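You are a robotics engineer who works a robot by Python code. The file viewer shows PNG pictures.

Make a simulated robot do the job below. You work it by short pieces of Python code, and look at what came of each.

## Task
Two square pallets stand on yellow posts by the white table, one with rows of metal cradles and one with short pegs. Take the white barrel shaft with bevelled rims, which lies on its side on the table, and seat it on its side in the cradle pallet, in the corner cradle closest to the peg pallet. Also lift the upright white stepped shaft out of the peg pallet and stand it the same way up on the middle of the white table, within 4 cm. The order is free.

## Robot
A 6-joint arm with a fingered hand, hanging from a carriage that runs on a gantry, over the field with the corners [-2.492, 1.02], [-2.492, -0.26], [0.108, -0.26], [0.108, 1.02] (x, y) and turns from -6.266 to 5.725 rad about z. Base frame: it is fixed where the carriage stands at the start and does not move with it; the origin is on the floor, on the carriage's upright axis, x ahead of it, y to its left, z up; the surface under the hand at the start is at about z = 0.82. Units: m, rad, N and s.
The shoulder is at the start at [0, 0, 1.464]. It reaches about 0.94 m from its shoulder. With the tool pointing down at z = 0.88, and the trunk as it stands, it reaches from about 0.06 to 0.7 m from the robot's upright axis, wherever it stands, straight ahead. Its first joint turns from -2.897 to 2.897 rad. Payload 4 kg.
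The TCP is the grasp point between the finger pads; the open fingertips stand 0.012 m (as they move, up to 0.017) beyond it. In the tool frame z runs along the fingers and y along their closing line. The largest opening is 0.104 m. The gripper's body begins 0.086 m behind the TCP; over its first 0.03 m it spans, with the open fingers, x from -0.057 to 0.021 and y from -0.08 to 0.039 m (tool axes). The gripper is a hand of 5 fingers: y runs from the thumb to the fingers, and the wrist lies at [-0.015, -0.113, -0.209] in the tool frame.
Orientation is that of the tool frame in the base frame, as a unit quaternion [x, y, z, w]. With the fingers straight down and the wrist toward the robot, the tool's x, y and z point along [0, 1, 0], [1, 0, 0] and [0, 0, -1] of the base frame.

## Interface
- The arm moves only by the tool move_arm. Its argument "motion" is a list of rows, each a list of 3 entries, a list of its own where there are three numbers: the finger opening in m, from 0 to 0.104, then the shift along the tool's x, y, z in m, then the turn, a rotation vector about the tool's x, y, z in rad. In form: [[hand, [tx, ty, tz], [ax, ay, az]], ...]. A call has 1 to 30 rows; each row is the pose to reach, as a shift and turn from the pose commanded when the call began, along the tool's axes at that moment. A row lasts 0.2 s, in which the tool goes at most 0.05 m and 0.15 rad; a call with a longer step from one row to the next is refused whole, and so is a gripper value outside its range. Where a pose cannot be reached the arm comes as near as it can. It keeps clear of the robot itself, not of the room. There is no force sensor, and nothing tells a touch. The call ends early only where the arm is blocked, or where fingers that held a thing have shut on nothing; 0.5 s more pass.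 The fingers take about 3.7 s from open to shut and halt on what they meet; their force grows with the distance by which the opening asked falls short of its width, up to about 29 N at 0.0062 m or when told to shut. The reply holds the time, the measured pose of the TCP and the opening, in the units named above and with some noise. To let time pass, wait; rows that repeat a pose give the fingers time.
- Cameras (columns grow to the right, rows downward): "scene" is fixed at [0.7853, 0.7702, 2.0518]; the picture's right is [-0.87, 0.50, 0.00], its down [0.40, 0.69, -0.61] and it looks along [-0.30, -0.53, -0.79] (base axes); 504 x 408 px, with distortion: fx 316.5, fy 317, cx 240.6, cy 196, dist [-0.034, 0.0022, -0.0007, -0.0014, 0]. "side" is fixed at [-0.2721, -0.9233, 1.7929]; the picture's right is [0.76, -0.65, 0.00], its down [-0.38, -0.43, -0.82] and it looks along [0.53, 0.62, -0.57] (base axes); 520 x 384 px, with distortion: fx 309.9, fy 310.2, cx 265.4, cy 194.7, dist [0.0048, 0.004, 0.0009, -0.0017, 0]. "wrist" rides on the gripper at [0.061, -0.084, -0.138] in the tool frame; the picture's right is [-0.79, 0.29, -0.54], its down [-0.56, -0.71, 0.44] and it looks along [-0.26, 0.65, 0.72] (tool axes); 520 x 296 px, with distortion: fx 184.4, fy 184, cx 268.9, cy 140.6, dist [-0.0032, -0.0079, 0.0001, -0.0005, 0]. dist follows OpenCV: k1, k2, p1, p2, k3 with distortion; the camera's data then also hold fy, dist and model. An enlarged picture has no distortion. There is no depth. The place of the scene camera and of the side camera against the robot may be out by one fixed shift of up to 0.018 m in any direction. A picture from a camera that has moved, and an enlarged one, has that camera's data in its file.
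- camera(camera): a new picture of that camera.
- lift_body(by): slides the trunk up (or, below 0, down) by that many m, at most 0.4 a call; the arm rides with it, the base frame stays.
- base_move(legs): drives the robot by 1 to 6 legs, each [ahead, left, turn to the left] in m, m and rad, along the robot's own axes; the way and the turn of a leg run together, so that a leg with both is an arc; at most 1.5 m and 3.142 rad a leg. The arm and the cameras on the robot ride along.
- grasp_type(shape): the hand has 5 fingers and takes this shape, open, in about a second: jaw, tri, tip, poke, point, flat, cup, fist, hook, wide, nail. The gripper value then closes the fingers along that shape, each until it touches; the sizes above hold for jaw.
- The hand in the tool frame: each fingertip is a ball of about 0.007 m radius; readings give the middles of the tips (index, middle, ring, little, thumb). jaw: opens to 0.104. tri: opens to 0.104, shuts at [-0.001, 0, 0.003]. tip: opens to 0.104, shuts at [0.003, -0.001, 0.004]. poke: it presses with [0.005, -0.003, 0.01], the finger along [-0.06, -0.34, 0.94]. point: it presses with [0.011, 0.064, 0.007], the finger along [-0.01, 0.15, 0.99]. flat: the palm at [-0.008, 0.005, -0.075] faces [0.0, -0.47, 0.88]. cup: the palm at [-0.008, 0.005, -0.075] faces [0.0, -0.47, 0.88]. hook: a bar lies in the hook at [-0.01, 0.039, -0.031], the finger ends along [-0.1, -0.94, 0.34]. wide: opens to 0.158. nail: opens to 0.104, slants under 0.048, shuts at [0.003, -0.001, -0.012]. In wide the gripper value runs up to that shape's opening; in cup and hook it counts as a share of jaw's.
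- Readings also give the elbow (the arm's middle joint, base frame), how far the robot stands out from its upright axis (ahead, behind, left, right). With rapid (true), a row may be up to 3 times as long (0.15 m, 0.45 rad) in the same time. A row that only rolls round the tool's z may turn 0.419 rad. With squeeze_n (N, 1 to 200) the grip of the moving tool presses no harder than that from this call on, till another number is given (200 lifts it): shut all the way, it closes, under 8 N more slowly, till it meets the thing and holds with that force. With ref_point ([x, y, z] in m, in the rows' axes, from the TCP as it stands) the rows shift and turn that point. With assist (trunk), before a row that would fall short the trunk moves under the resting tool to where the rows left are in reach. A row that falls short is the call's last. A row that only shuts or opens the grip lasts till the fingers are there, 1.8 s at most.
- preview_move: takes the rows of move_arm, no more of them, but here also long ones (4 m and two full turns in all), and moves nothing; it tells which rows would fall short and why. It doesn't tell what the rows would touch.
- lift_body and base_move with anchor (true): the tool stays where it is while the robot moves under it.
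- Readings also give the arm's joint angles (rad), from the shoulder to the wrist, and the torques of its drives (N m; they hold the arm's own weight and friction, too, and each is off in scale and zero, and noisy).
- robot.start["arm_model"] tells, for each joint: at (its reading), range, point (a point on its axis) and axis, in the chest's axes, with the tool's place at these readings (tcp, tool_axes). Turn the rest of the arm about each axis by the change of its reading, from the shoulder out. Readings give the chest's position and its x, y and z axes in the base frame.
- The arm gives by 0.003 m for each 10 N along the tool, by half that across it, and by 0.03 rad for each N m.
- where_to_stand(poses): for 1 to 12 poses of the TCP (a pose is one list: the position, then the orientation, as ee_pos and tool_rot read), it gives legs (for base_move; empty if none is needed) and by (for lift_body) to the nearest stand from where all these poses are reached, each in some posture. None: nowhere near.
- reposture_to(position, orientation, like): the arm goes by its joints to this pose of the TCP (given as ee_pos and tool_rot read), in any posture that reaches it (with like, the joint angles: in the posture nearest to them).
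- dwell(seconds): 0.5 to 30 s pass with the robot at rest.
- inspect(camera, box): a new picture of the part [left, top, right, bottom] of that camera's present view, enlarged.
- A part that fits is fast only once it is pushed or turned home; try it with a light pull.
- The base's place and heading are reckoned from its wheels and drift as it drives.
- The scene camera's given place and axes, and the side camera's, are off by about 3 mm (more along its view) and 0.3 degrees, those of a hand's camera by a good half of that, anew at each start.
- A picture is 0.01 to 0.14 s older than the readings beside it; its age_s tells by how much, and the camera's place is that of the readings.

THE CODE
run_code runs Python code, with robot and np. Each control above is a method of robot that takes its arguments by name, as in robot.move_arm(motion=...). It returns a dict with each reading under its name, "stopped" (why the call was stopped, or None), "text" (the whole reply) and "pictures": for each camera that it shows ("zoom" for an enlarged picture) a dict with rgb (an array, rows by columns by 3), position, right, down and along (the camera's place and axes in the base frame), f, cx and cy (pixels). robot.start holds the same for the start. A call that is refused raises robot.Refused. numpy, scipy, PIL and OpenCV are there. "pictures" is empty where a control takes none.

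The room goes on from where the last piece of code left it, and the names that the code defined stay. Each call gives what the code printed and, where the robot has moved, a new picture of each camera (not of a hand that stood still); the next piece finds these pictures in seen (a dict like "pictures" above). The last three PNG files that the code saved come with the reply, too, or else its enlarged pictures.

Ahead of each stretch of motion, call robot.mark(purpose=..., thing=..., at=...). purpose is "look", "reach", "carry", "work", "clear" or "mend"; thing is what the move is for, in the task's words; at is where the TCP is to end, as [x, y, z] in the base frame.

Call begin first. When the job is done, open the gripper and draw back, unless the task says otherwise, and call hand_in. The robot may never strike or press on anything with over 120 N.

Request:
begin()

```text
The code runs in /workdir/runs/start0.
t: 0.0
ee_pos: [0.442, -0.0293, 1.1647]
tool_rot: [0.707, 0.707, 0.001, 0.0]
gripper_width: 0.1037
shape: jaw
fingertips: [[0.0111, 0.0576, 0.0041], [-0.0098, 0.0596, 0.0044], [-0.0308, 0.0583, -0.0001], [-0.0551, 0.055, -0.0183], [-0.0004, -0.0596, 0.0016]]
joint angles: [0.099, 0.278, 0.0, 2.344, 0.147, -1.983, -0.213]
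joint torques: [-0.02, 9.65, 1.08, 2.91, -0.19, 0.81, -0.09]
elbow: [0.1384, -0.0127, 1.1123]
trunk travel left (down, up): [-0.414, 0.184]
robot x, y, heading: [0.0001, -0.0011, 0.001]
stands out: [0.519, 0.094, 0.097, 0.094]
chest position: [0.0001, 0.0011, 1.4639]
chest axes: [[1.0, 0.0, 0.0], [0.0, 1.0, 0.0], [0.0, 0.0, 1.0]]
at 0 s; pictures: scene, wrist, side
```

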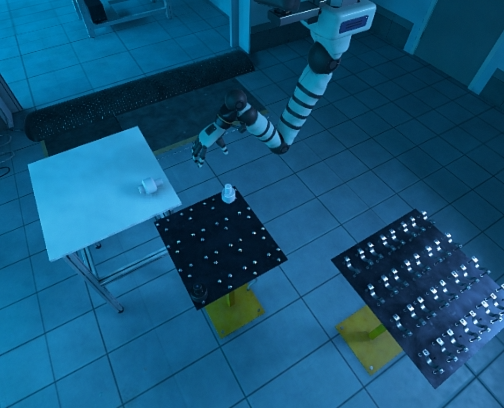

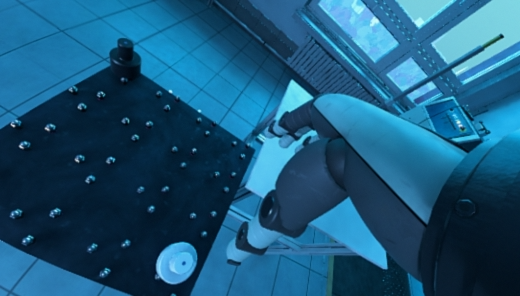

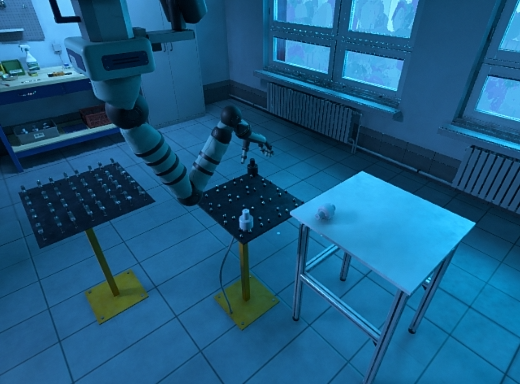

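```python
import numpy as np, cv2
from PIL import Image
print(robot.start.keys())
print(robot.start['arm_model'])
for k,p in robot.start['pictures'].items():
    print(k,{a:(b if a!='rgb' else b.shape) for a,b in p.items()})
Z={}
def zoom(cam,box,name):
    r=robot.inspect(camera=cam,box=box)
    p=r['pictures']['zoom']; Z[name]=p
    Image.fromarray(p['rgb']).save(name+'.png')
    print(name,{a:(b if a!='rgb' else b.shape) for a,b in p.items()})
    return p
zoom('scene',[120,160,190,215],'a')
zoom('scene',[195,165,265,220],'b')
zoom('scene',[320,195,504,400],'c')
```

```text
dict_keys(['stopped', 'text', 't', 'ee_pos', 'tool_rot', 'gripper_width', 'shape', 'fingertips', 'joint angles', 'joint torques', 'elbow', 'trunk travel left (down, up)', 'robot x, y, heading', 'stands out', 'chest position', 'chest axes', 'pictures', 'arm_model'])
{'at': [0.09861, 0.27716, 0.0, 2.34468, 0.14696, -1.98252, -0.2138], 'range': [[-2.86234, 2.86234], [-1.15192, 2.16421], [0.0, 0.0], [0.03491, 2.56563], [-1.46608, 1.46608], [-2.00713, 2.00713], [-3.00197, 3.00197]], 'point': [[0.0, 0.0, 0.1028], [0.0, 0.0, 0.0], [0.0307, -0.003, -0.1084], [0.1383, -0.0137, -0.3513], [0.2923, -0.0289, -0.1564], [0.3293, -0.0441, -0.0893], [0.3715, -0.0442, -0.1452]], 'axis': [[0.0, 0.0, -1.0], [-0.0985, -0.9951, 0.0], [0.0, 0.0, 0.0], [-0.0985, -0.9951, 0.0], [0.8637, -0.0855, -0.4967], [-0.1699, -0.9772, -0.1271], [0.6016, -0.0007, -0.7988]], 'slides': [False, False, False, False, False, False, False], 'tcp': [0.4428, -0.0293, -0.2986], 'tool_axes': [[0.0004, 1.0, -0.0005], [1.0, -0.0004, -0.0003], [-0.0003, -0.0005, -1.0]]}
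scene {'position': array([0.7853, 0.7702, 2.0518]), 'right': array([-0.8662,  0.4997,  0.    ]), 'down': array([ 0.397 ,  0.6882, -0.6073]), 'along': array([-0.3035, -0.5261, -0.7945]), 'f': 316.5, 'cx': 240.6, 'cy': 196.0, 'fy': 317.0, 'dist': array([-0.034 ,  0.0022, -0.0007, -0.0014,  0.    ]), 'model': 'radial', 'age_s': 0.045, 'rgb': (408, 504, 3)}
wrist {'position': array([0.3592, 0.0309, 1.3023]), 'right': array([ 0.2886, -0.7888,  0.5427]), 'down': array([-0.7056, -0.5584, -0.4362]), 'along': array([ 0.6471, -0.2571, -0.7178]), 'f': 184.4, 'cx': 268.9, 'cy': 140.6, 'fy': 184.0, 'dist': array([-0.0032, -0.0079,  0.0001, -0.0005,  0.    ]), 'model': 'radial', 'age_s': 0.032, 'rgb': (296, 520, 3)}
side {'position': array([-0.2721, -0.9233,  1.7929]), 'right': array([ 0.7567, -0.6538,  0.    ]), 'down': array([-0.3758, -0.435 , -0.8182]), 'along': array([ 0.5349,  0.6192, -0.5749]), 'f': 309.9, 'cx': 265.4, 'cy': 194.7, 'fy': 310.2, 'dist': array([ 0.0048,  0.004 ,  0.0009, -0.0017,  0.    ]), 'model': 'radial', 'age_s': 0.035, 'rgb': (384, 520, 3)}
a {'position': array([0.7853, 0.7702, 2.0518]), 'right': array([-0.8662,  0.4997,  0.    ]), 'down': array([ 0.397 ,  0.6882, -0.6073]), 'along': array([-0.3035, -0.5261, -0.7945]), 'f': 2265.2, 'cx': 866.4, 'cy': 265.0, 'age_s': 0.045, 'rgb': (408, 504, 3)}
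b {'position': array([0.7853, 0.7702, 2.0518]), 'right': array([-0.8662,  0.4997,  0.    ]), 'down': array([ 0.397 ,  0.6882, -0.6073]), 'along': array([-0.3035, -0.5261, -0.7945]), 'f': 2276.6, 'cx': 328.1, 'cy': 229.1, 'age_s': 0.045, 'rgb': (408, 504, 3)}
c {'position': array([0.7853, 0.7702, 2.0518]), 'right': array([-0.8662,  0.4997,  0.    ]), 'down': array([ 0.397 ,  0.6882, -0.6073]), 'along': array([-0.3035, -0.5261, -0.7945]), 'f': 604.6, 'cx': -28.8, 'cy': 1.7, 'age_s': 0.045, 'rgb': (408, 504, 3)}
at 0 s; pictures: a.png, b.png, c.png
```

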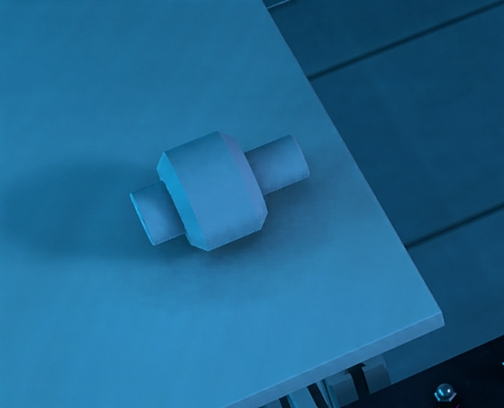

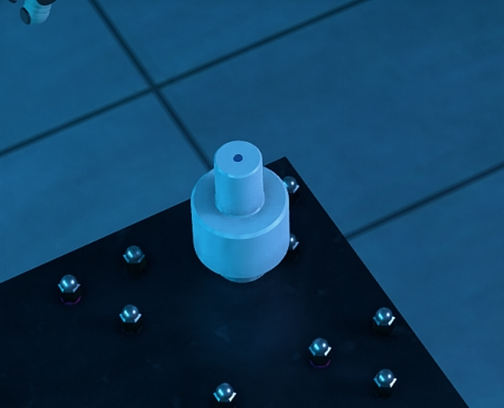

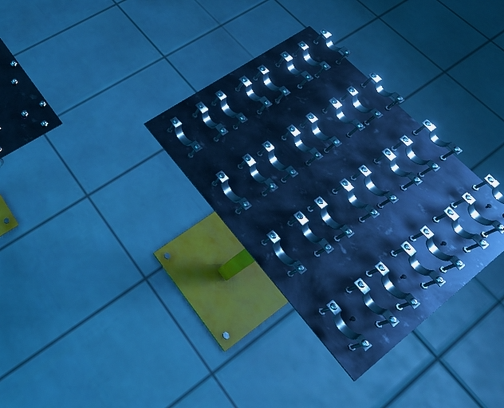

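```python
zoom('side',[295,190,360,238],'d')
zoom('side',[215,198,280,246],'e')
zoom('side',[10,145,165,260],'f')
```

```text
d {'position': array([-0.2721, -0.9233,  1.7929]), 'right': array([ 0.7567, -0.6538,  0.    ]), 'down': array([-0.3758, -0.435 , -0.8182]), 'along': array([ 0.5349,  0.6192, -0.5749]), 'f': 2475.7, 'cx': -236.7, 'cy': 38.5, 'age_s': 0.035, 'rgb': (385, 520, 3)}
e {'position': array([-0.2721, -0.9233,  1.7929]), 'right': array([ 0.7567, -0.6538,  0.    ]), 'down': array([-0.3758, -0.435 , -0.8182]), 'along': array([ 0.5349,  0.6192, -0.5749]), 'f': 2481.9, 'cx': 402.9, 'cy': -25.6, 'age_s': 0.035, 'rgb': (385, 520, 3)}
f {'position': array([-0.2721, -0.9233,  1.7929]), 'right': array([ 0.7567, -0.6538,  0.    ]), 'down': array([-0.3758, -0.435 , -0.8182]), 'along': array([ 0.5349,  0.6192, -0.5749]), 'f': 1041.6, 'cx': 853.3, 'cy': 166.6, 'age_s': 0.035, 'rgb': (385, 520, 3)}
at 0 s; pictures: d.png, e.png, f.png
```

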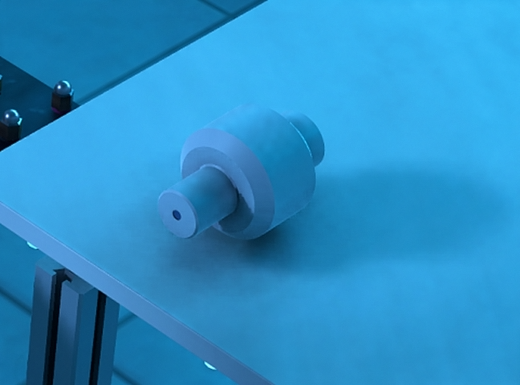

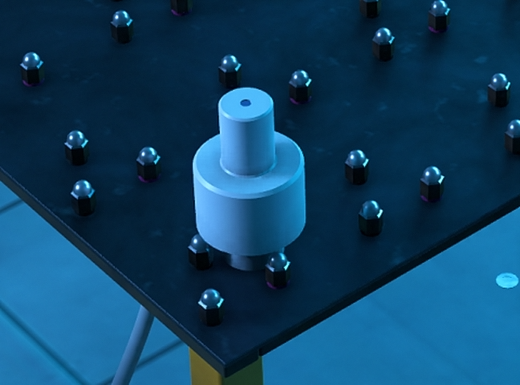

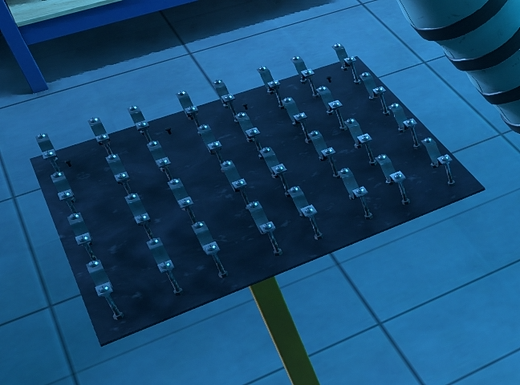

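```python
def ray(p,u,v):
    if 'dist' in p:
        K=np.array([[p['f'],0,p['cx']],[0,p.get('fy',p['f']),p['cy']],[0,0,1]])
        x,y=cv2.undistortPoints(np.array([[[u,v]]],float),K,np.array(p['dist']))[0,0]
    else:
        x=(u-p['cx'])/p['f'];y=(v-p['cy'])/p['f']
    d=p['right']*x+p['down']*y+p['along']
    return np.array(p['position']),d/np.linalg.norm(d)
def proj(p,X):
    X=np.atleast_2d(X)-p['position']
    c=np.stack([X@p['right'],X@p['down'],X@p['along']],1)
    if 'dist' in p:
        K=np.array([[p['f'],0,p['cx']],[0,p.get('fy',p['f']),p['cy']],[0,0,1]])
        return cv2.projectPoints(c,np.zeros(3),np.zeros(3),K,np.array(p['dist']))[0][:,0]
    return np.stack([p['f']*c[:,0]/c[:,2]+p['cx'],p['f']*c[:,1]/c[:,2]+p['cy']],1)
def tri(*obs):
    A=np.zeros((3,3));b=np.zeros(3);rs=[]
    for p,u,v in obs:
        o,d=ray(p,u,v);M=np.eye(3)-np.outer(d,d);A+=M;b+=M@o;rs.append((o,M))
    X=np.linalg.solve(A,b)
    return X,[float(np.linalg.norm(M@(X-o))) for o,M in rs]
def onz(p,u,v,z):
    o,d=ray(p,u,v);return o+d*(z-o[2])/d[2]
def show(p,name,s=2,gam=0.7,pts=None):
    im=(255*(p['rgb']/255.)**gam).astype(np.uint8)
    im=cv2.resize(im,None,fx=s,fy=s,interpolation=cv2.INTER_CUBIC)
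    if pts is not None:
        for u,v in proj(p,pts):
            cv2.circle(im,(int(round((u+.5)*s-.5)),int(round((v+.5)*s-.5))),1,(255,0,0),-1)
    Image.fromarray(im).save(name+'.png')
np.set_printoptions(precision=4,suppress=True,linewidth=160)
def zoom(cam,box,name,s=2):
    r=robot.inspect(camera=cam,box=box)
    p=r['pictures']['zoom']; Z[name]=p
    show(p,name,s)
    return p
zoom('scene',[325,225,395,282],'g')
zoom('side',[105,170,165,215],'h')
zoom('scene',[20,110,300,320],'i')
print('stepped top',tri((Z['b'],238,158),(Z['e'],245.5,103)))
print('cradle pallet corner',tri((Z['c'],144,124),(Z['f'],485,188)))
print('cradle pallet corner',tri((Z['c'],309,27),(Z['f'],101,344)))
print('cradle pallet corner',tri((Z['c'],354,380),(Z['f'],358,56)))
print('peg corner',tri((Z['b'],286,156),(Z['e'],222,368)))
```

```text
stepped top (array([ 0.3781, -0.0419,  0.9387]), [0.0037078787746242753, 0.0037078787746244496])
cradle pallet corner (array([0.1538, 0.4459, 0.8279]), [0.003491301856349718, 0.0034913018563497693])
cradle pallet corner (array([-0.3708,  0.4456,  0.8281]), [0.004413046593099535, 0.004413046593099335])
cradle pallet corner (array([0.1541, 1.0016, 0.8289]), [0.002709185015870268, 0.0027091850158701986])
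peg corner (array([ 0.3073, -0.1071,  0.8282]), [0.0048183958054625236, 0.00481839580546256])
at 0 s; pictures: g.png, h.png, i.png
```

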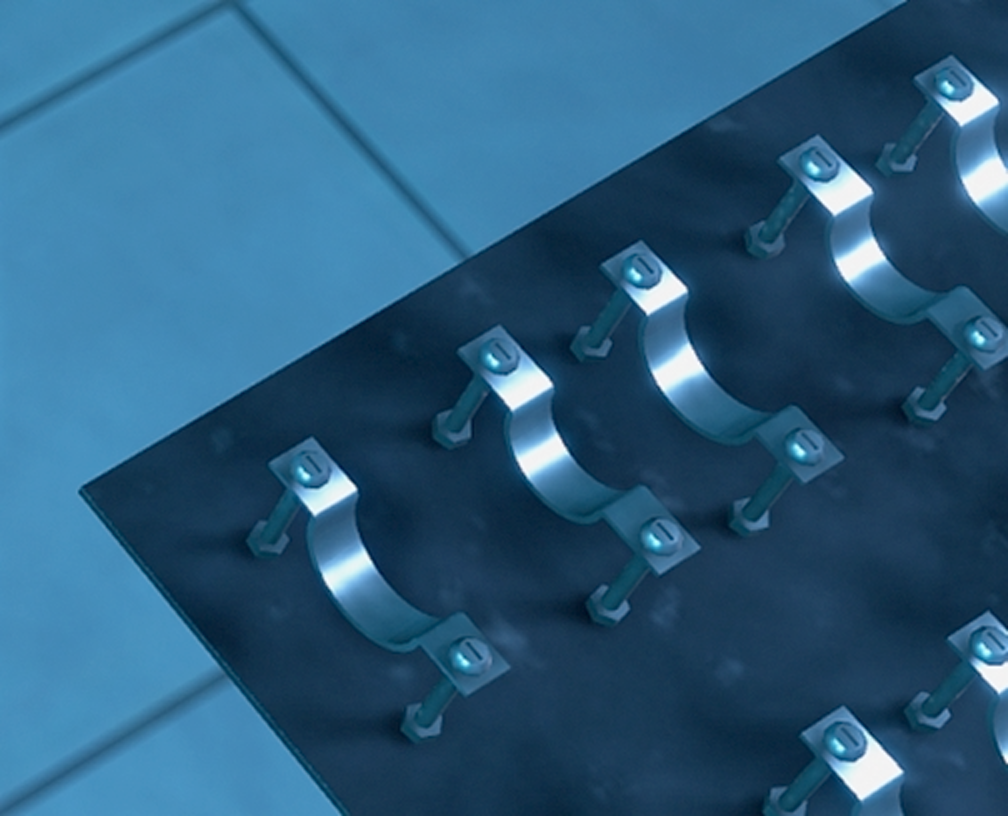

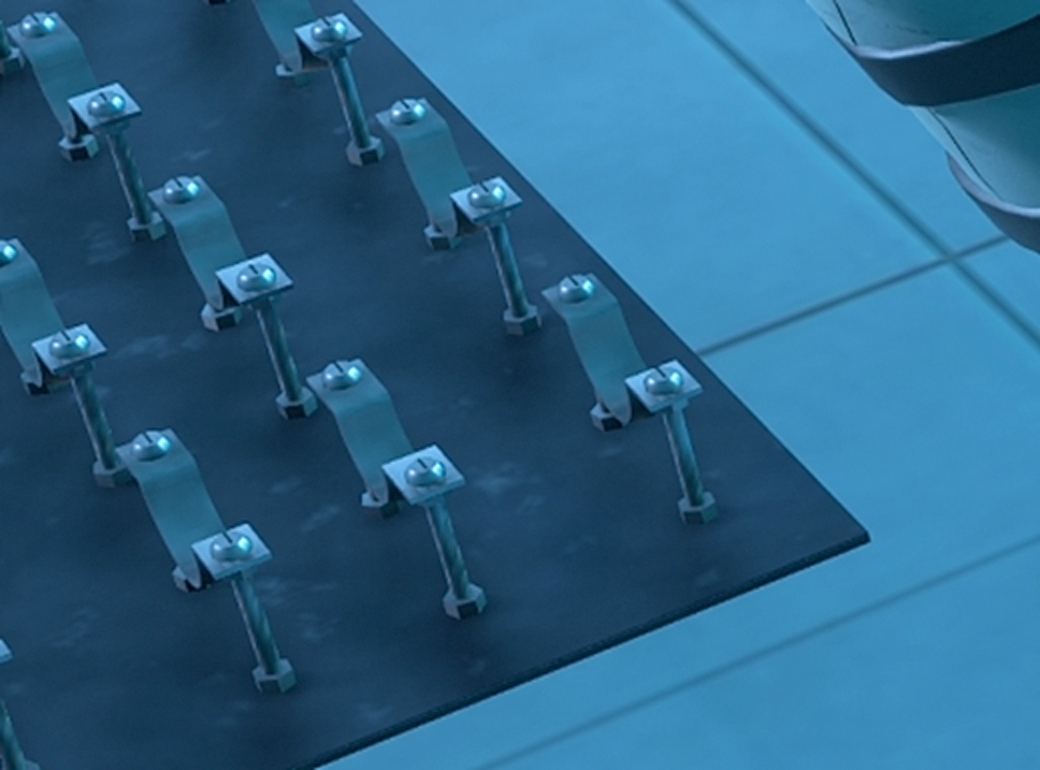

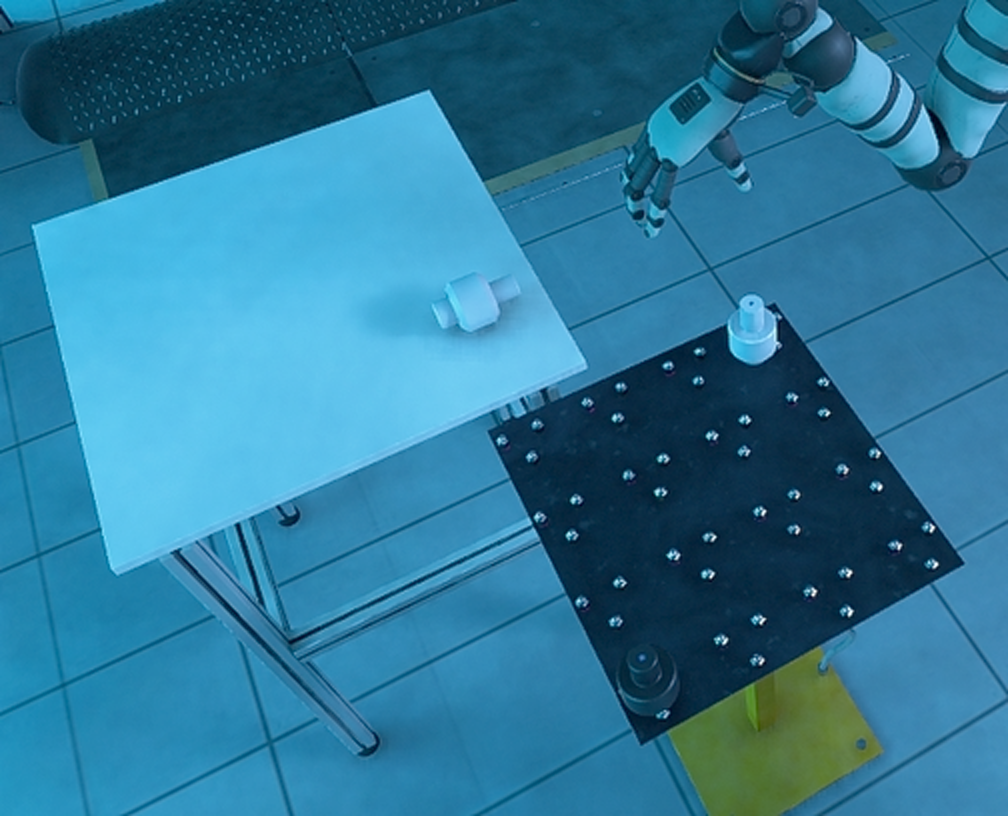

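```python
def q(n,u,v,s=2): return (Z[n],(u+.5)/s-.5,(v+.5)/s-.5)
for nm,a,b in [('s1a',(311,467),(663,380)),('s1b',(470,656),(576,288)),('s2a',(499,355),(425,471)),('s2b',(661,537),(341,373)),('s3a',(641,270),(231,546)),('s3b',(804,446),(149,444)),('corner',(80,488),(868,533))]:
    print(nm,tri(q('g',*a),q('h',*b)))
zoom('scene',[145,175,305,320],'j')
zoom('side',[190,155,320,251],'k')
zoom('wrist',[0,20,280,296],'l')
```

```text
s1a (array([0.1176, 0.4867, 0.8797]), [0.003469292856816761, 0.0034692928568167743])
s1b (array([0.1179, 0.5533, 0.8793]), [0.003497269277470626, 0.0034972692774707737])
s2a (array([0.0451, 0.4867, 0.8797]), [0.0035473941951756267, 0.003547394195175633])
s2b (array([0.0454, 0.5534, 0.8797]), [0.0036637305098209637, 0.003663730509820964])
s3a (array([-0.0115,  0.4866,  0.8795]), [0.0036121253365343064, 0.003612125336534321])
s3b (array([-0.0114,  0.553 ,  0.8798]), [0.003959546997971073, 0.003959546997970863])
corner (array([0.1532, 0.445 , 0.8286]), [0.0037739467167695277, 0.0037739467167695055])
at 0 s; pictures: j.png, k.png, l.png
```

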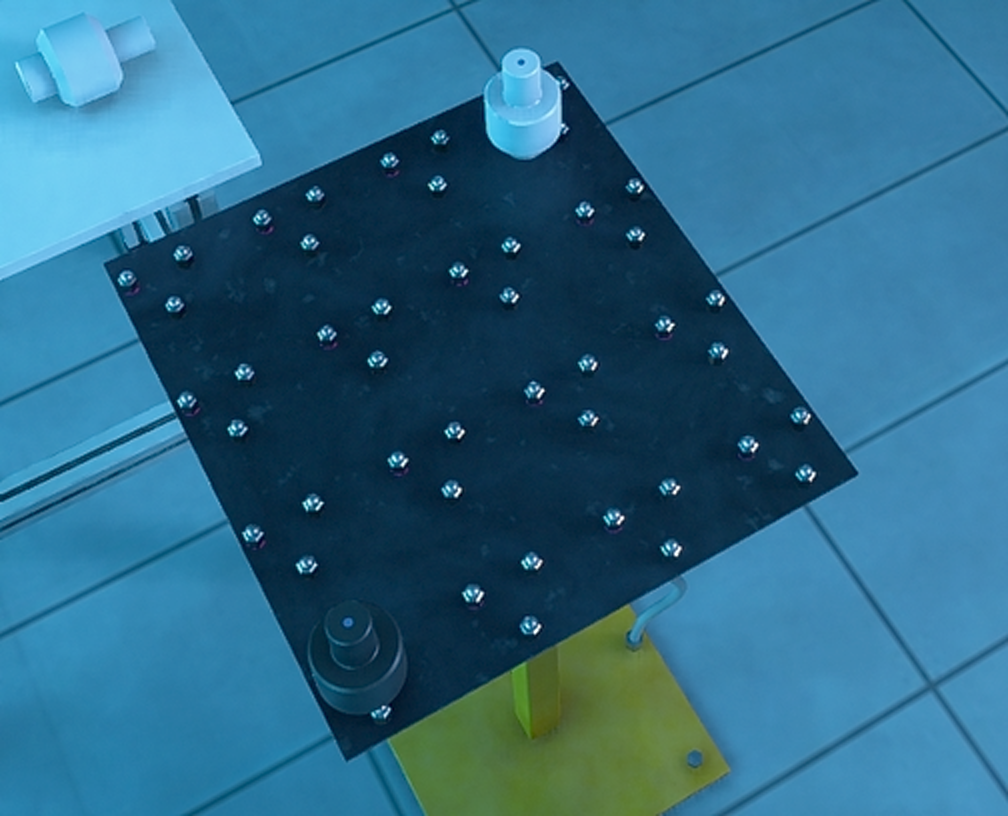

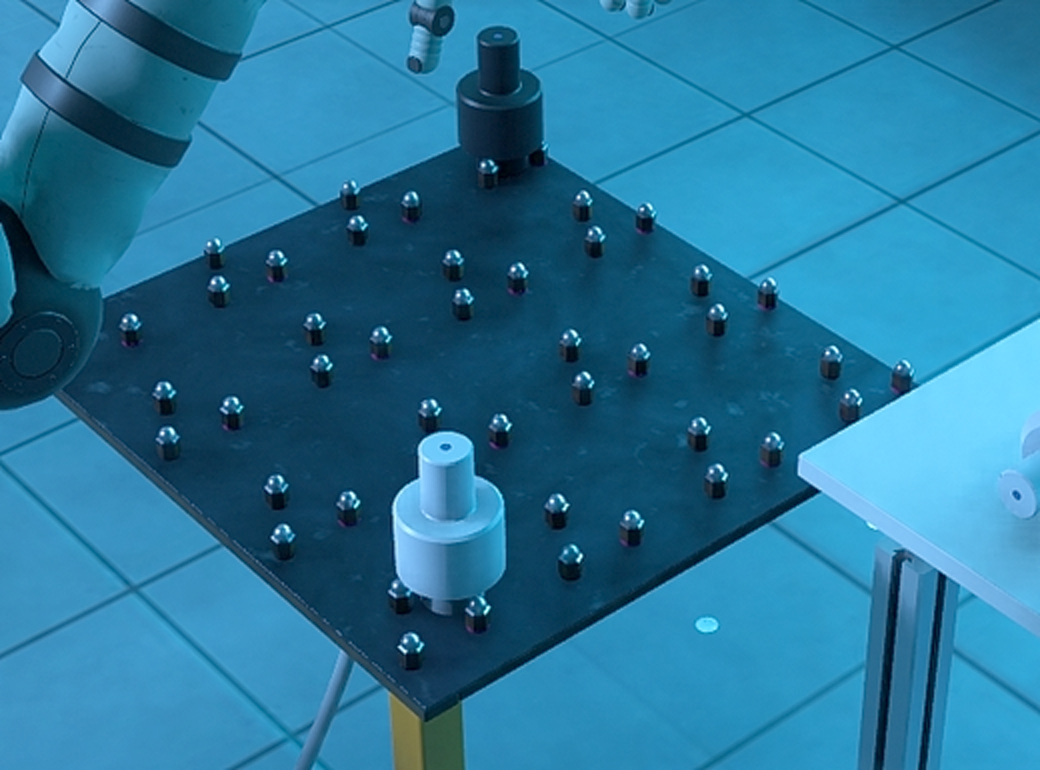

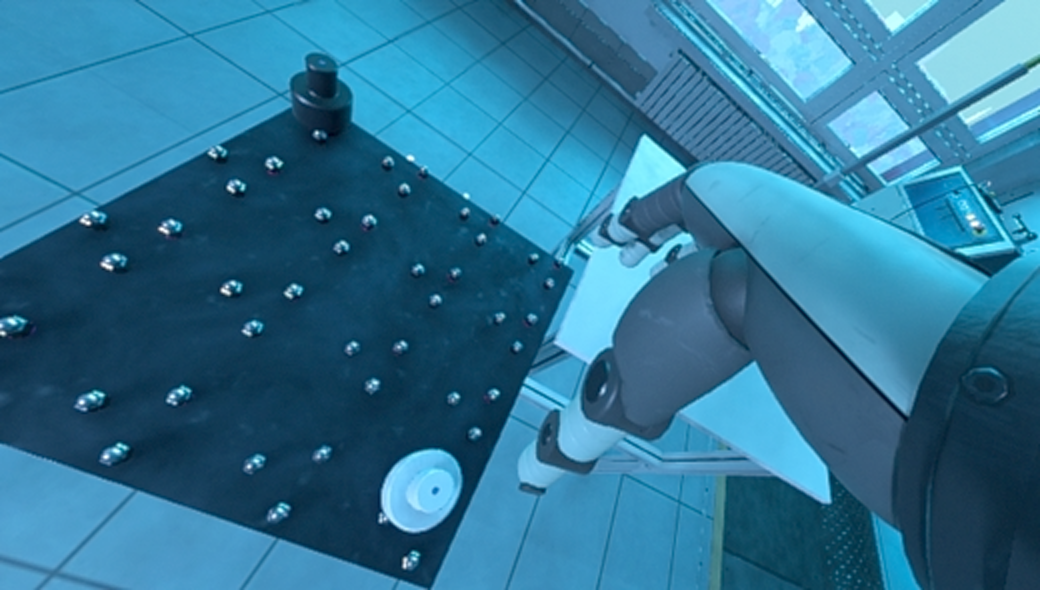

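```python
zoom('wrist',[125,232,235,295],'m')
zoom('wrist',[70,30,180,100],'n')
zoom('wrist',[190,100,300,200],'o')
```

```text
at 0 s; pictures: m.png, n.png, o.png
```

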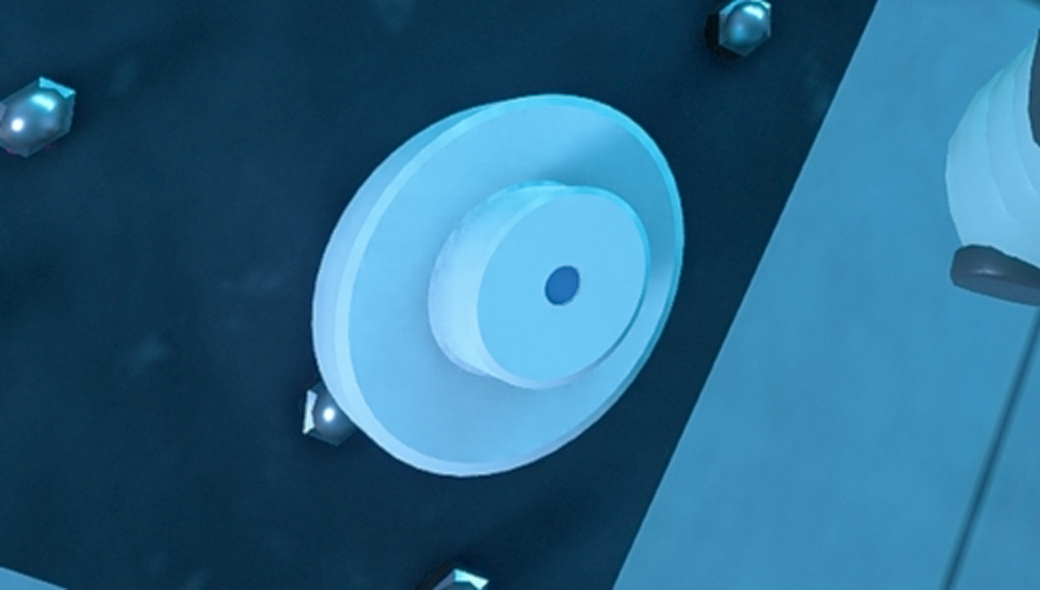

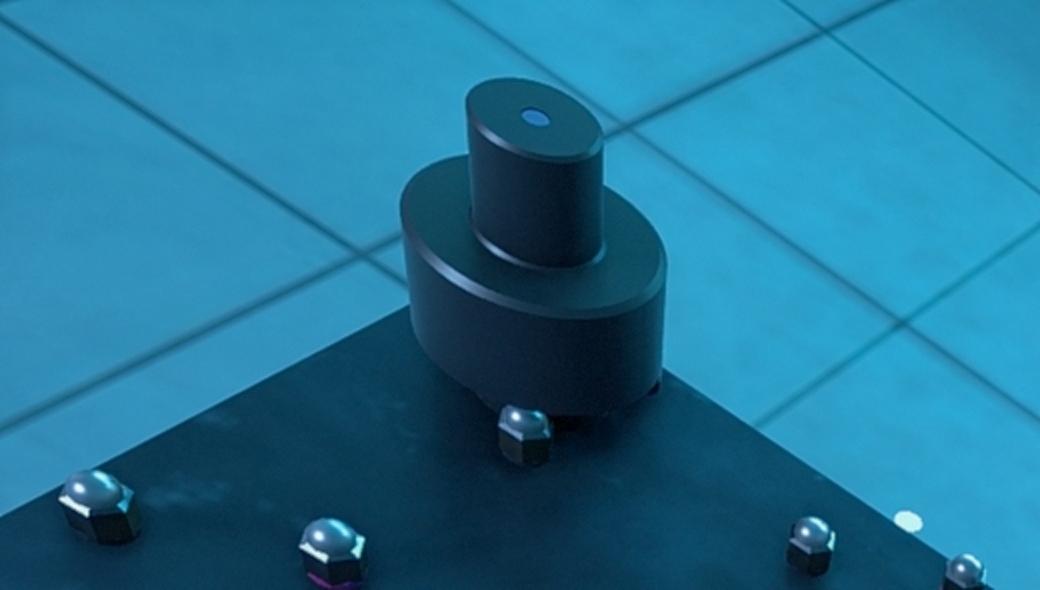

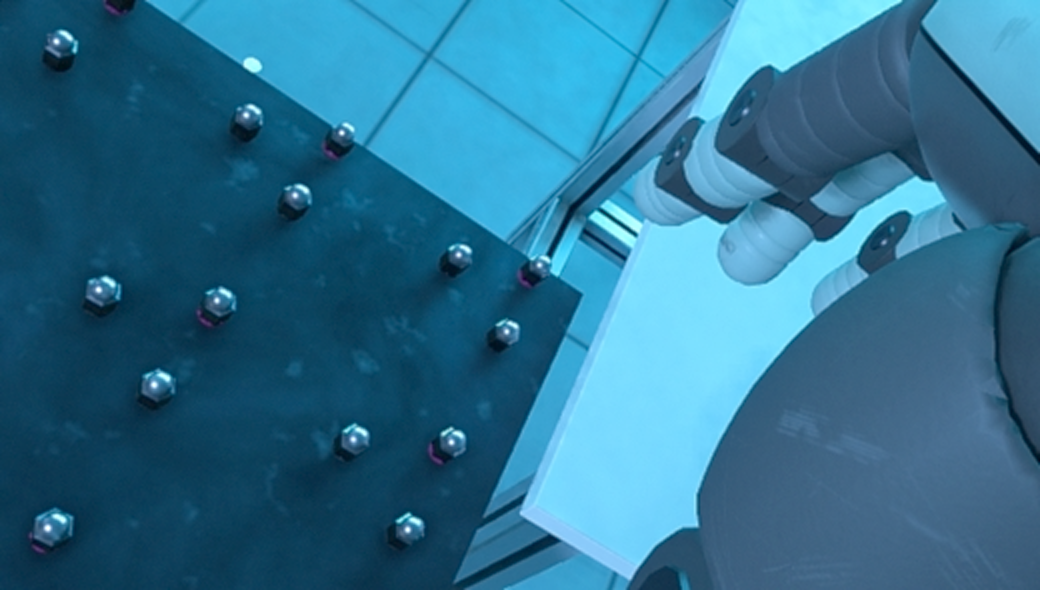

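```python
zoom('scene',[15,115,200,270],'p')
zoom('side',[280,160,485,310],'r')
zoom('wrist',[340,225,430,285],'s')
```

```text
at 0 s; pictures: p.png, r.png, s.png
```

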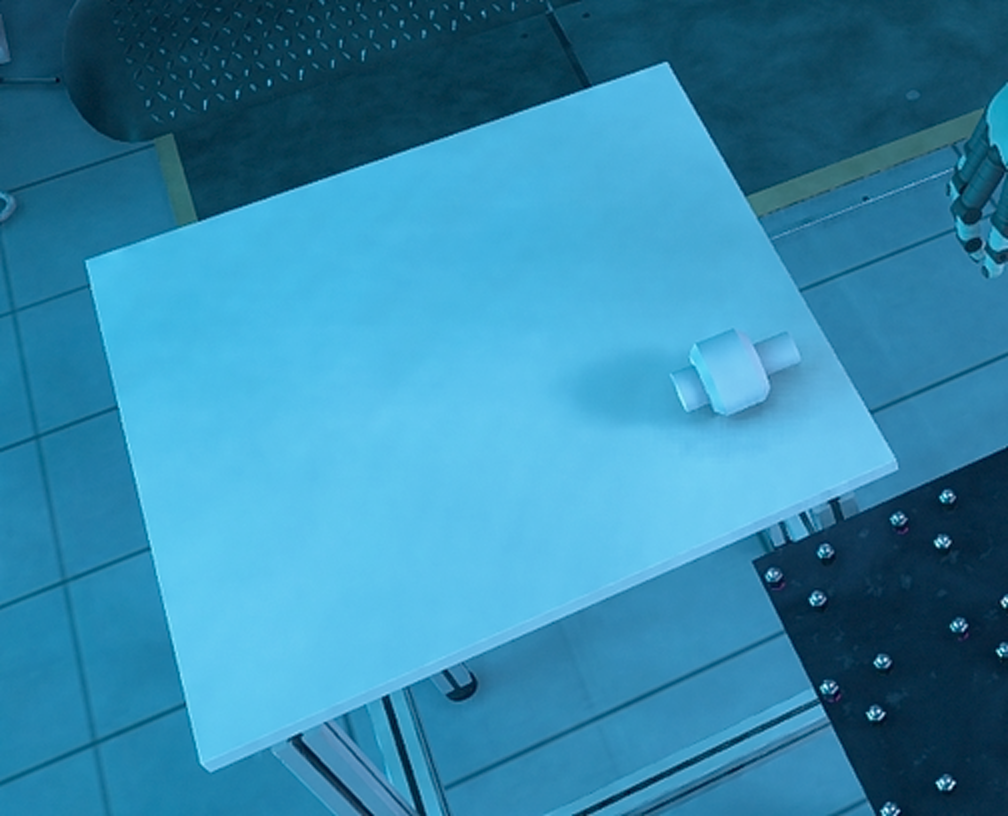

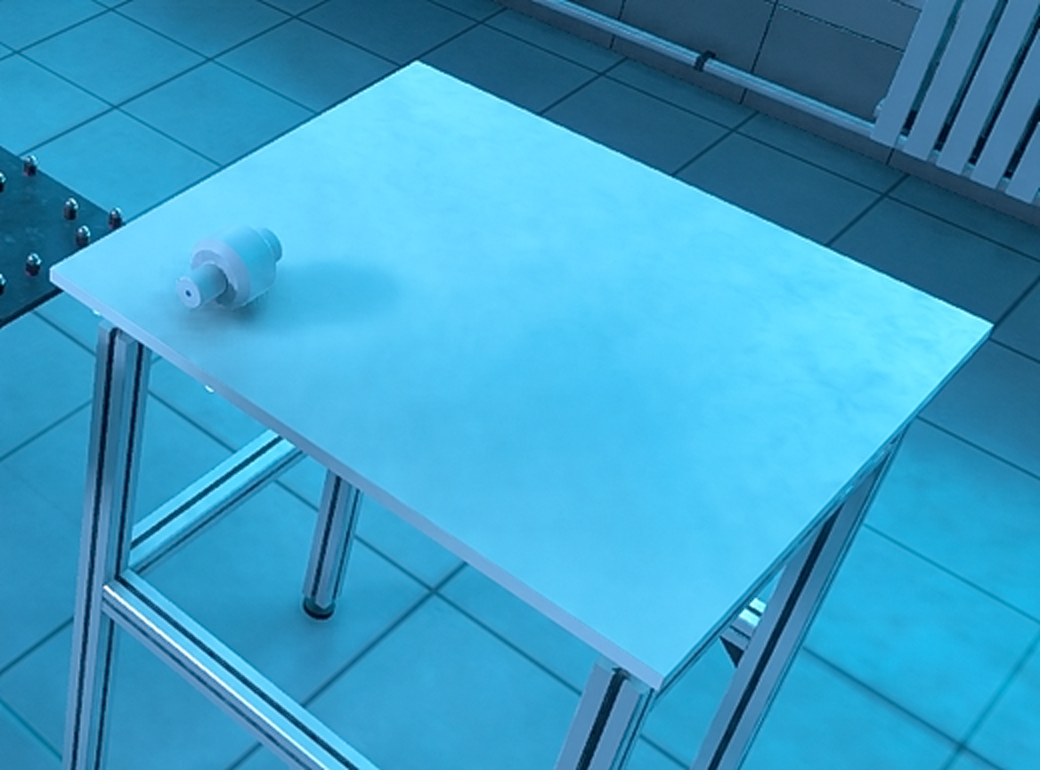

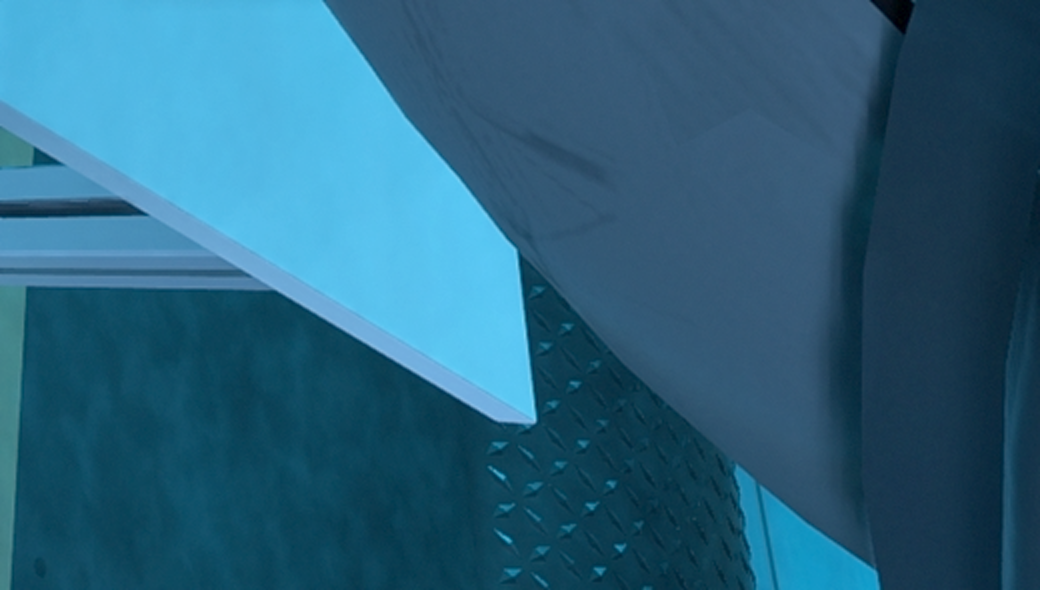

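```python
from scipy.optimize import least_squares
from scipy.spatial.transform import Rotation as Rot
camof={}
for n in 'abcgijp': camof[n]='scene'
for n in 'defhkr': camof[n]='side'
for n in 'lmnos': camof[n]='wrist'
def o2(n,u,v,s=2): return (n,(u+.5)/s-.5,(v+.5)/s-.5)
L={
'wtop':[o2('b',238,158,1),o2('e',245.5,103,1),o2('m',562,285)],
'btop':[o2('j',347.5,622),o2('k',498,36),o2('n',535,117)],
'tA':[o2('p',897,462),o2('r',50,270),o2('o',536,503)],
'tB':[o2('p',666,62),o2('r',664,677),o2('s',537,422)],
'tC':[o2('p',86,261),o2('r',993,325)],
'tD':[o2('p',201,763),o2('r',418,61),o2('l',644,134)],
'pA':[o2('b',286,156,1),o2('k',425,711),o2('l',432,588)],
'pB':[o2('j',104,264),o2('o',582,294)],
's1a':[o2('g',311,467),o2('h',663,380)],
's1b':[o2('g',470,656),o2('h',576,288)],
's2a':[o2('g',499,355),o2('h',425,471)],
's2b':[o2('g',661,537),o2('h',341,373)],
'cA':[o2('g',80,488),o2('h',868,533)],
'cB':[o2('c',309,27,1),o2('f',101,344,1)],
'cC':[o2('c',354,380,1),o2('f',358,56,1)],
}
def corr(p,dp,dr):
    p=dict(p);R=Rot.from_rotvec(dr)
    p['position']=p['position']+dp
    for k in('right','down','along'):p[k]=R.apply(p[k])
    return p
def BA(L,extra=None):
    names=list(L)
    X0=np.array([tri(*[(Z[n],u,v) for n,u,v in L[k]])[0] for k in names])
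    def unpack(x):
        sh=x[:3]
        C={'scene':(sh+x[3:6],x[6:9]),'side':(sh+x[9:12],x[12:15]),'wrist':(x[15:18],x[18:21])}
        return C,dict(zip(names,x[21:].reshape(-1,3)))
    def res(x):
        C,P=unpack(x);r=[x[:3]/0.01,x[3:6]/0.003,x[6:9]/0.004,x[9:12]/0.003,x[12:15]/0.004,x[15:18]/0.0017,x[18:21]/0.003]
        for k in names:
            for n,u,v in L[k]:
                r.append((proj(corr(Z[n],*C[camof[n]]),P[k])[0]-[u,v])/0.7)
        r.append(np.array([P['tA'][2]-P[k][2] for k in('tB','tC','tD')])/0.0005)
        r.append(np.array([P['cA'][2]-P[k][2] for k in('cB','cC')]+[P['pA'][2]-P['pB'][2]])/0.001)
        if extra: r.append(extra(C,P))
        return np.concatenate(r)
    s=least_squares(res,np.r_[np.zeros(21),X0.ravel()],x_scale=0.003)
    cov=np.linalg.inv(s.jac.T@s.jac)
    C,P=unpack(s.x);print('cost',s.cost,len(s.fun)-len(s.x));print(C)
    sd=np.sqrt(np.diag(cov))[21:].reshape(-1,3)
    for k,e in zip(names,sd):print(k,P[k],e)
    return C,P
C,P=BA(L)
st=robot.start
Rt=Rot.from_quat(st['tool_rot']);tips=np.array(st['ee_pos'])+Rt.apply(st['fingertips'])
p=zoom('scene',[180,125,240,175],'t');camof['t']='scene';show(corr(p,*C['scene']),'t',pts=tips)
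p=zoom('side',[228,128,284,170],'u');camof['u']='side';show(corr(p,*C['side']),'u',pts=tips)
p=zoom('wrist',[200,100,330,280],'v');camof['v']='wrist';show(corr(p,*C['wrist']),'v',pts=tips)
```

```text
cost 13.590379568857259 33
{'scene': (array([-0.0068, -0.0072, -0.0114]), array([ 0.0036,  0.002 , -0.0013])), 'side': (array([-0.0053, -0.0086, -0.0123]), array([-0.0009, -0.0011,  0.0009])), 'wrist': (array([0.0002, 0.0002, 0.0003]), array([ 0.0025,  0.0022, -0.0017]))}
wtop [ 0.3707 -0.0473  0.9246] [0.0019 0.0018 0.0023]
btop [0.6932 0.3074 0.9238] [0.0022 0.0021 0.0022]
tA [ 0.5809 -0.1197  0.8552] [0.0021 0.002  0.0024]
tB [ 0.5808 -0.7376  0.8555] [0.0025 0.0029 0.0024]
tC [ 1.1709 -0.7375  0.8552] [0.0034 0.0033 0.0025]
tD [ 1.1705 -0.1202  0.8552] [0.0031 0.0026 0.0024]
pA [ 0.3014 -0.1121  0.8143] [0.0021 0.002  0.0024]
pB [ 0.7281 -0.1108  0.8143] [0.0024 0.0022 0.0025]
s1a [0.11   0.4826 0.8656] [0.0022 0.0023 0.0025]
s1b [0.1104 0.5493 0.8652] [0.0023 0.0023 0.0025]
s2a [0.0375 0.4827 0.8655] [0.0023 0.0023 0.0025]
s2b [0.0377 0.5495 0.8656] [0.0023 0.0024 0.0026]
cA [0.1457 0.4409 0.8143] [0.0022 0.0022 0.0026]
cB [-0.3798  0.442   0.814 ] [0.0029 0.0029 0.0027]
cC [0.1463 0.999  0.8144] [0.0028 0.0033 0.0028]
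at 0 s; pictures: t.png, u.png, v.png
```

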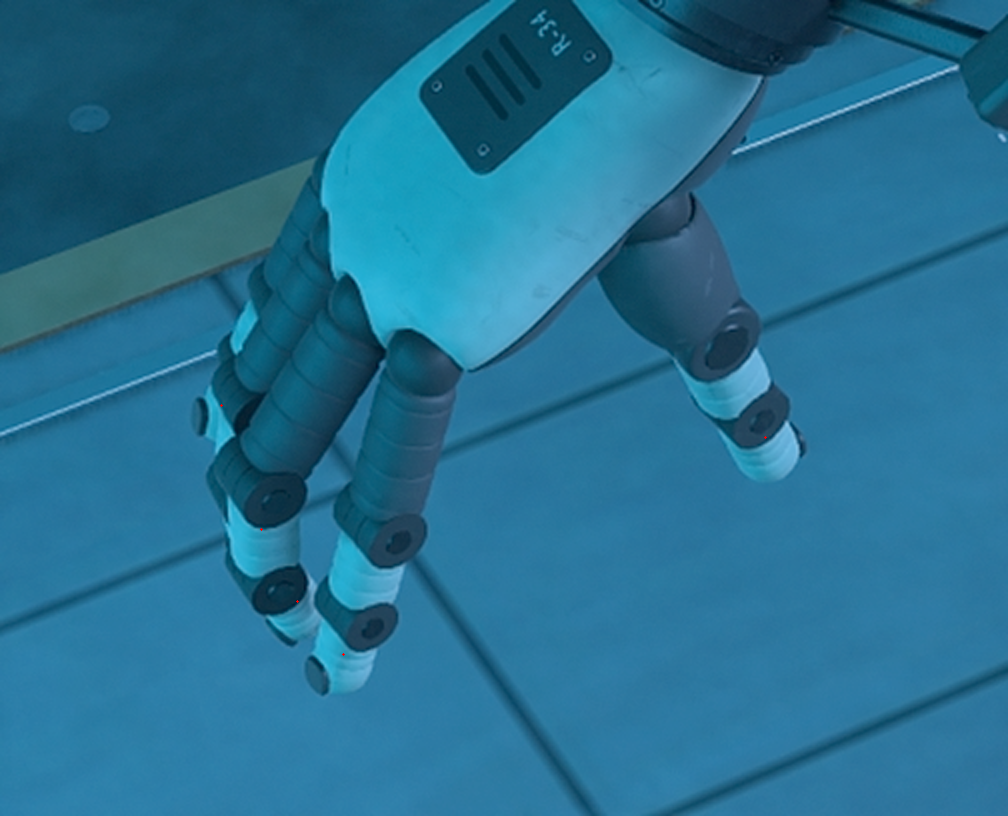

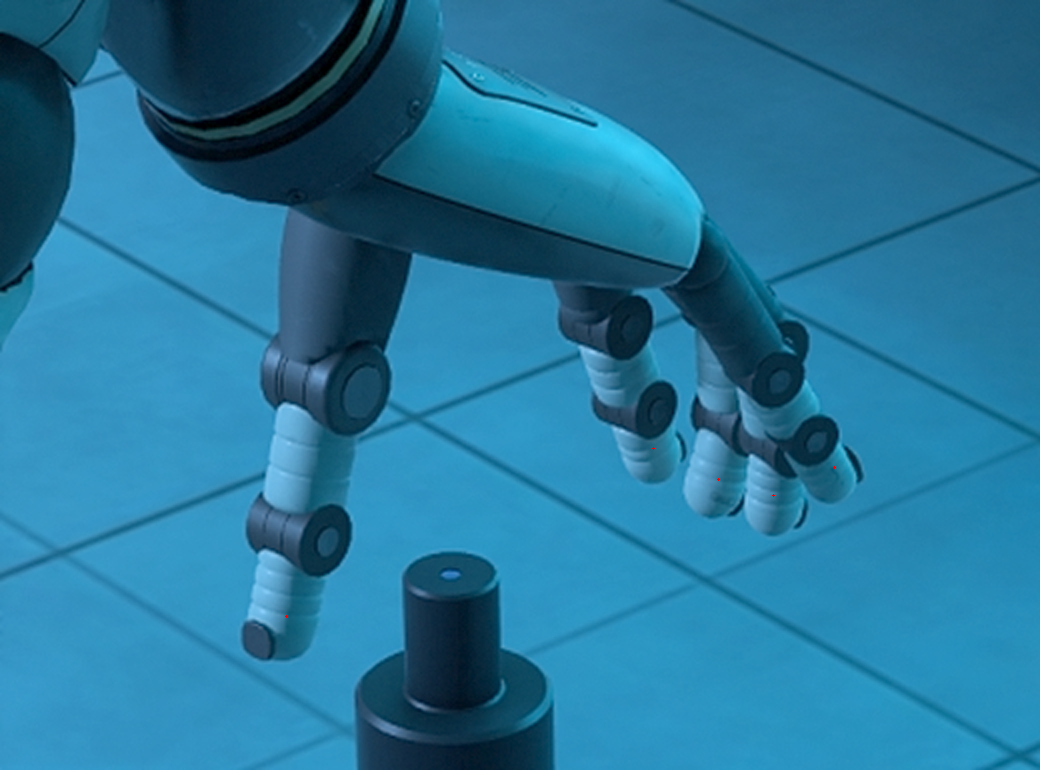

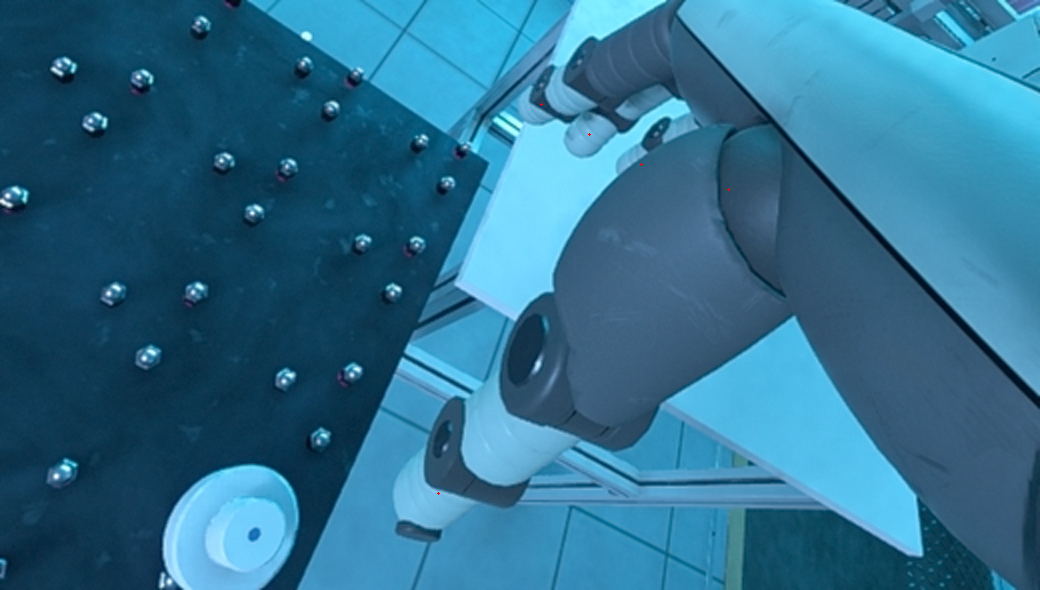

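```python
def cz(n): return corr(Z[n],*C[camof[n]])
def qq(n,u,v,s=2): return (cz(n),(u+.5)/s-.5,(v+.5)/s-.5)
def zm(cam,box,name):
    p=zoom(cam,box,name);camof[name]=cam;return p
zm('scene',[132,170,172,202],'a2')
zm('side',[307,199,345,227],'d2')
zm('side',[224,205,268,238],'e2')
for n in('a2','d2','e2'):print(Z[n]['f'])
```

```text
3964.1
4233.5
3622.6
at 0 s; pictures: a2.png, d2.png, e2.png
```

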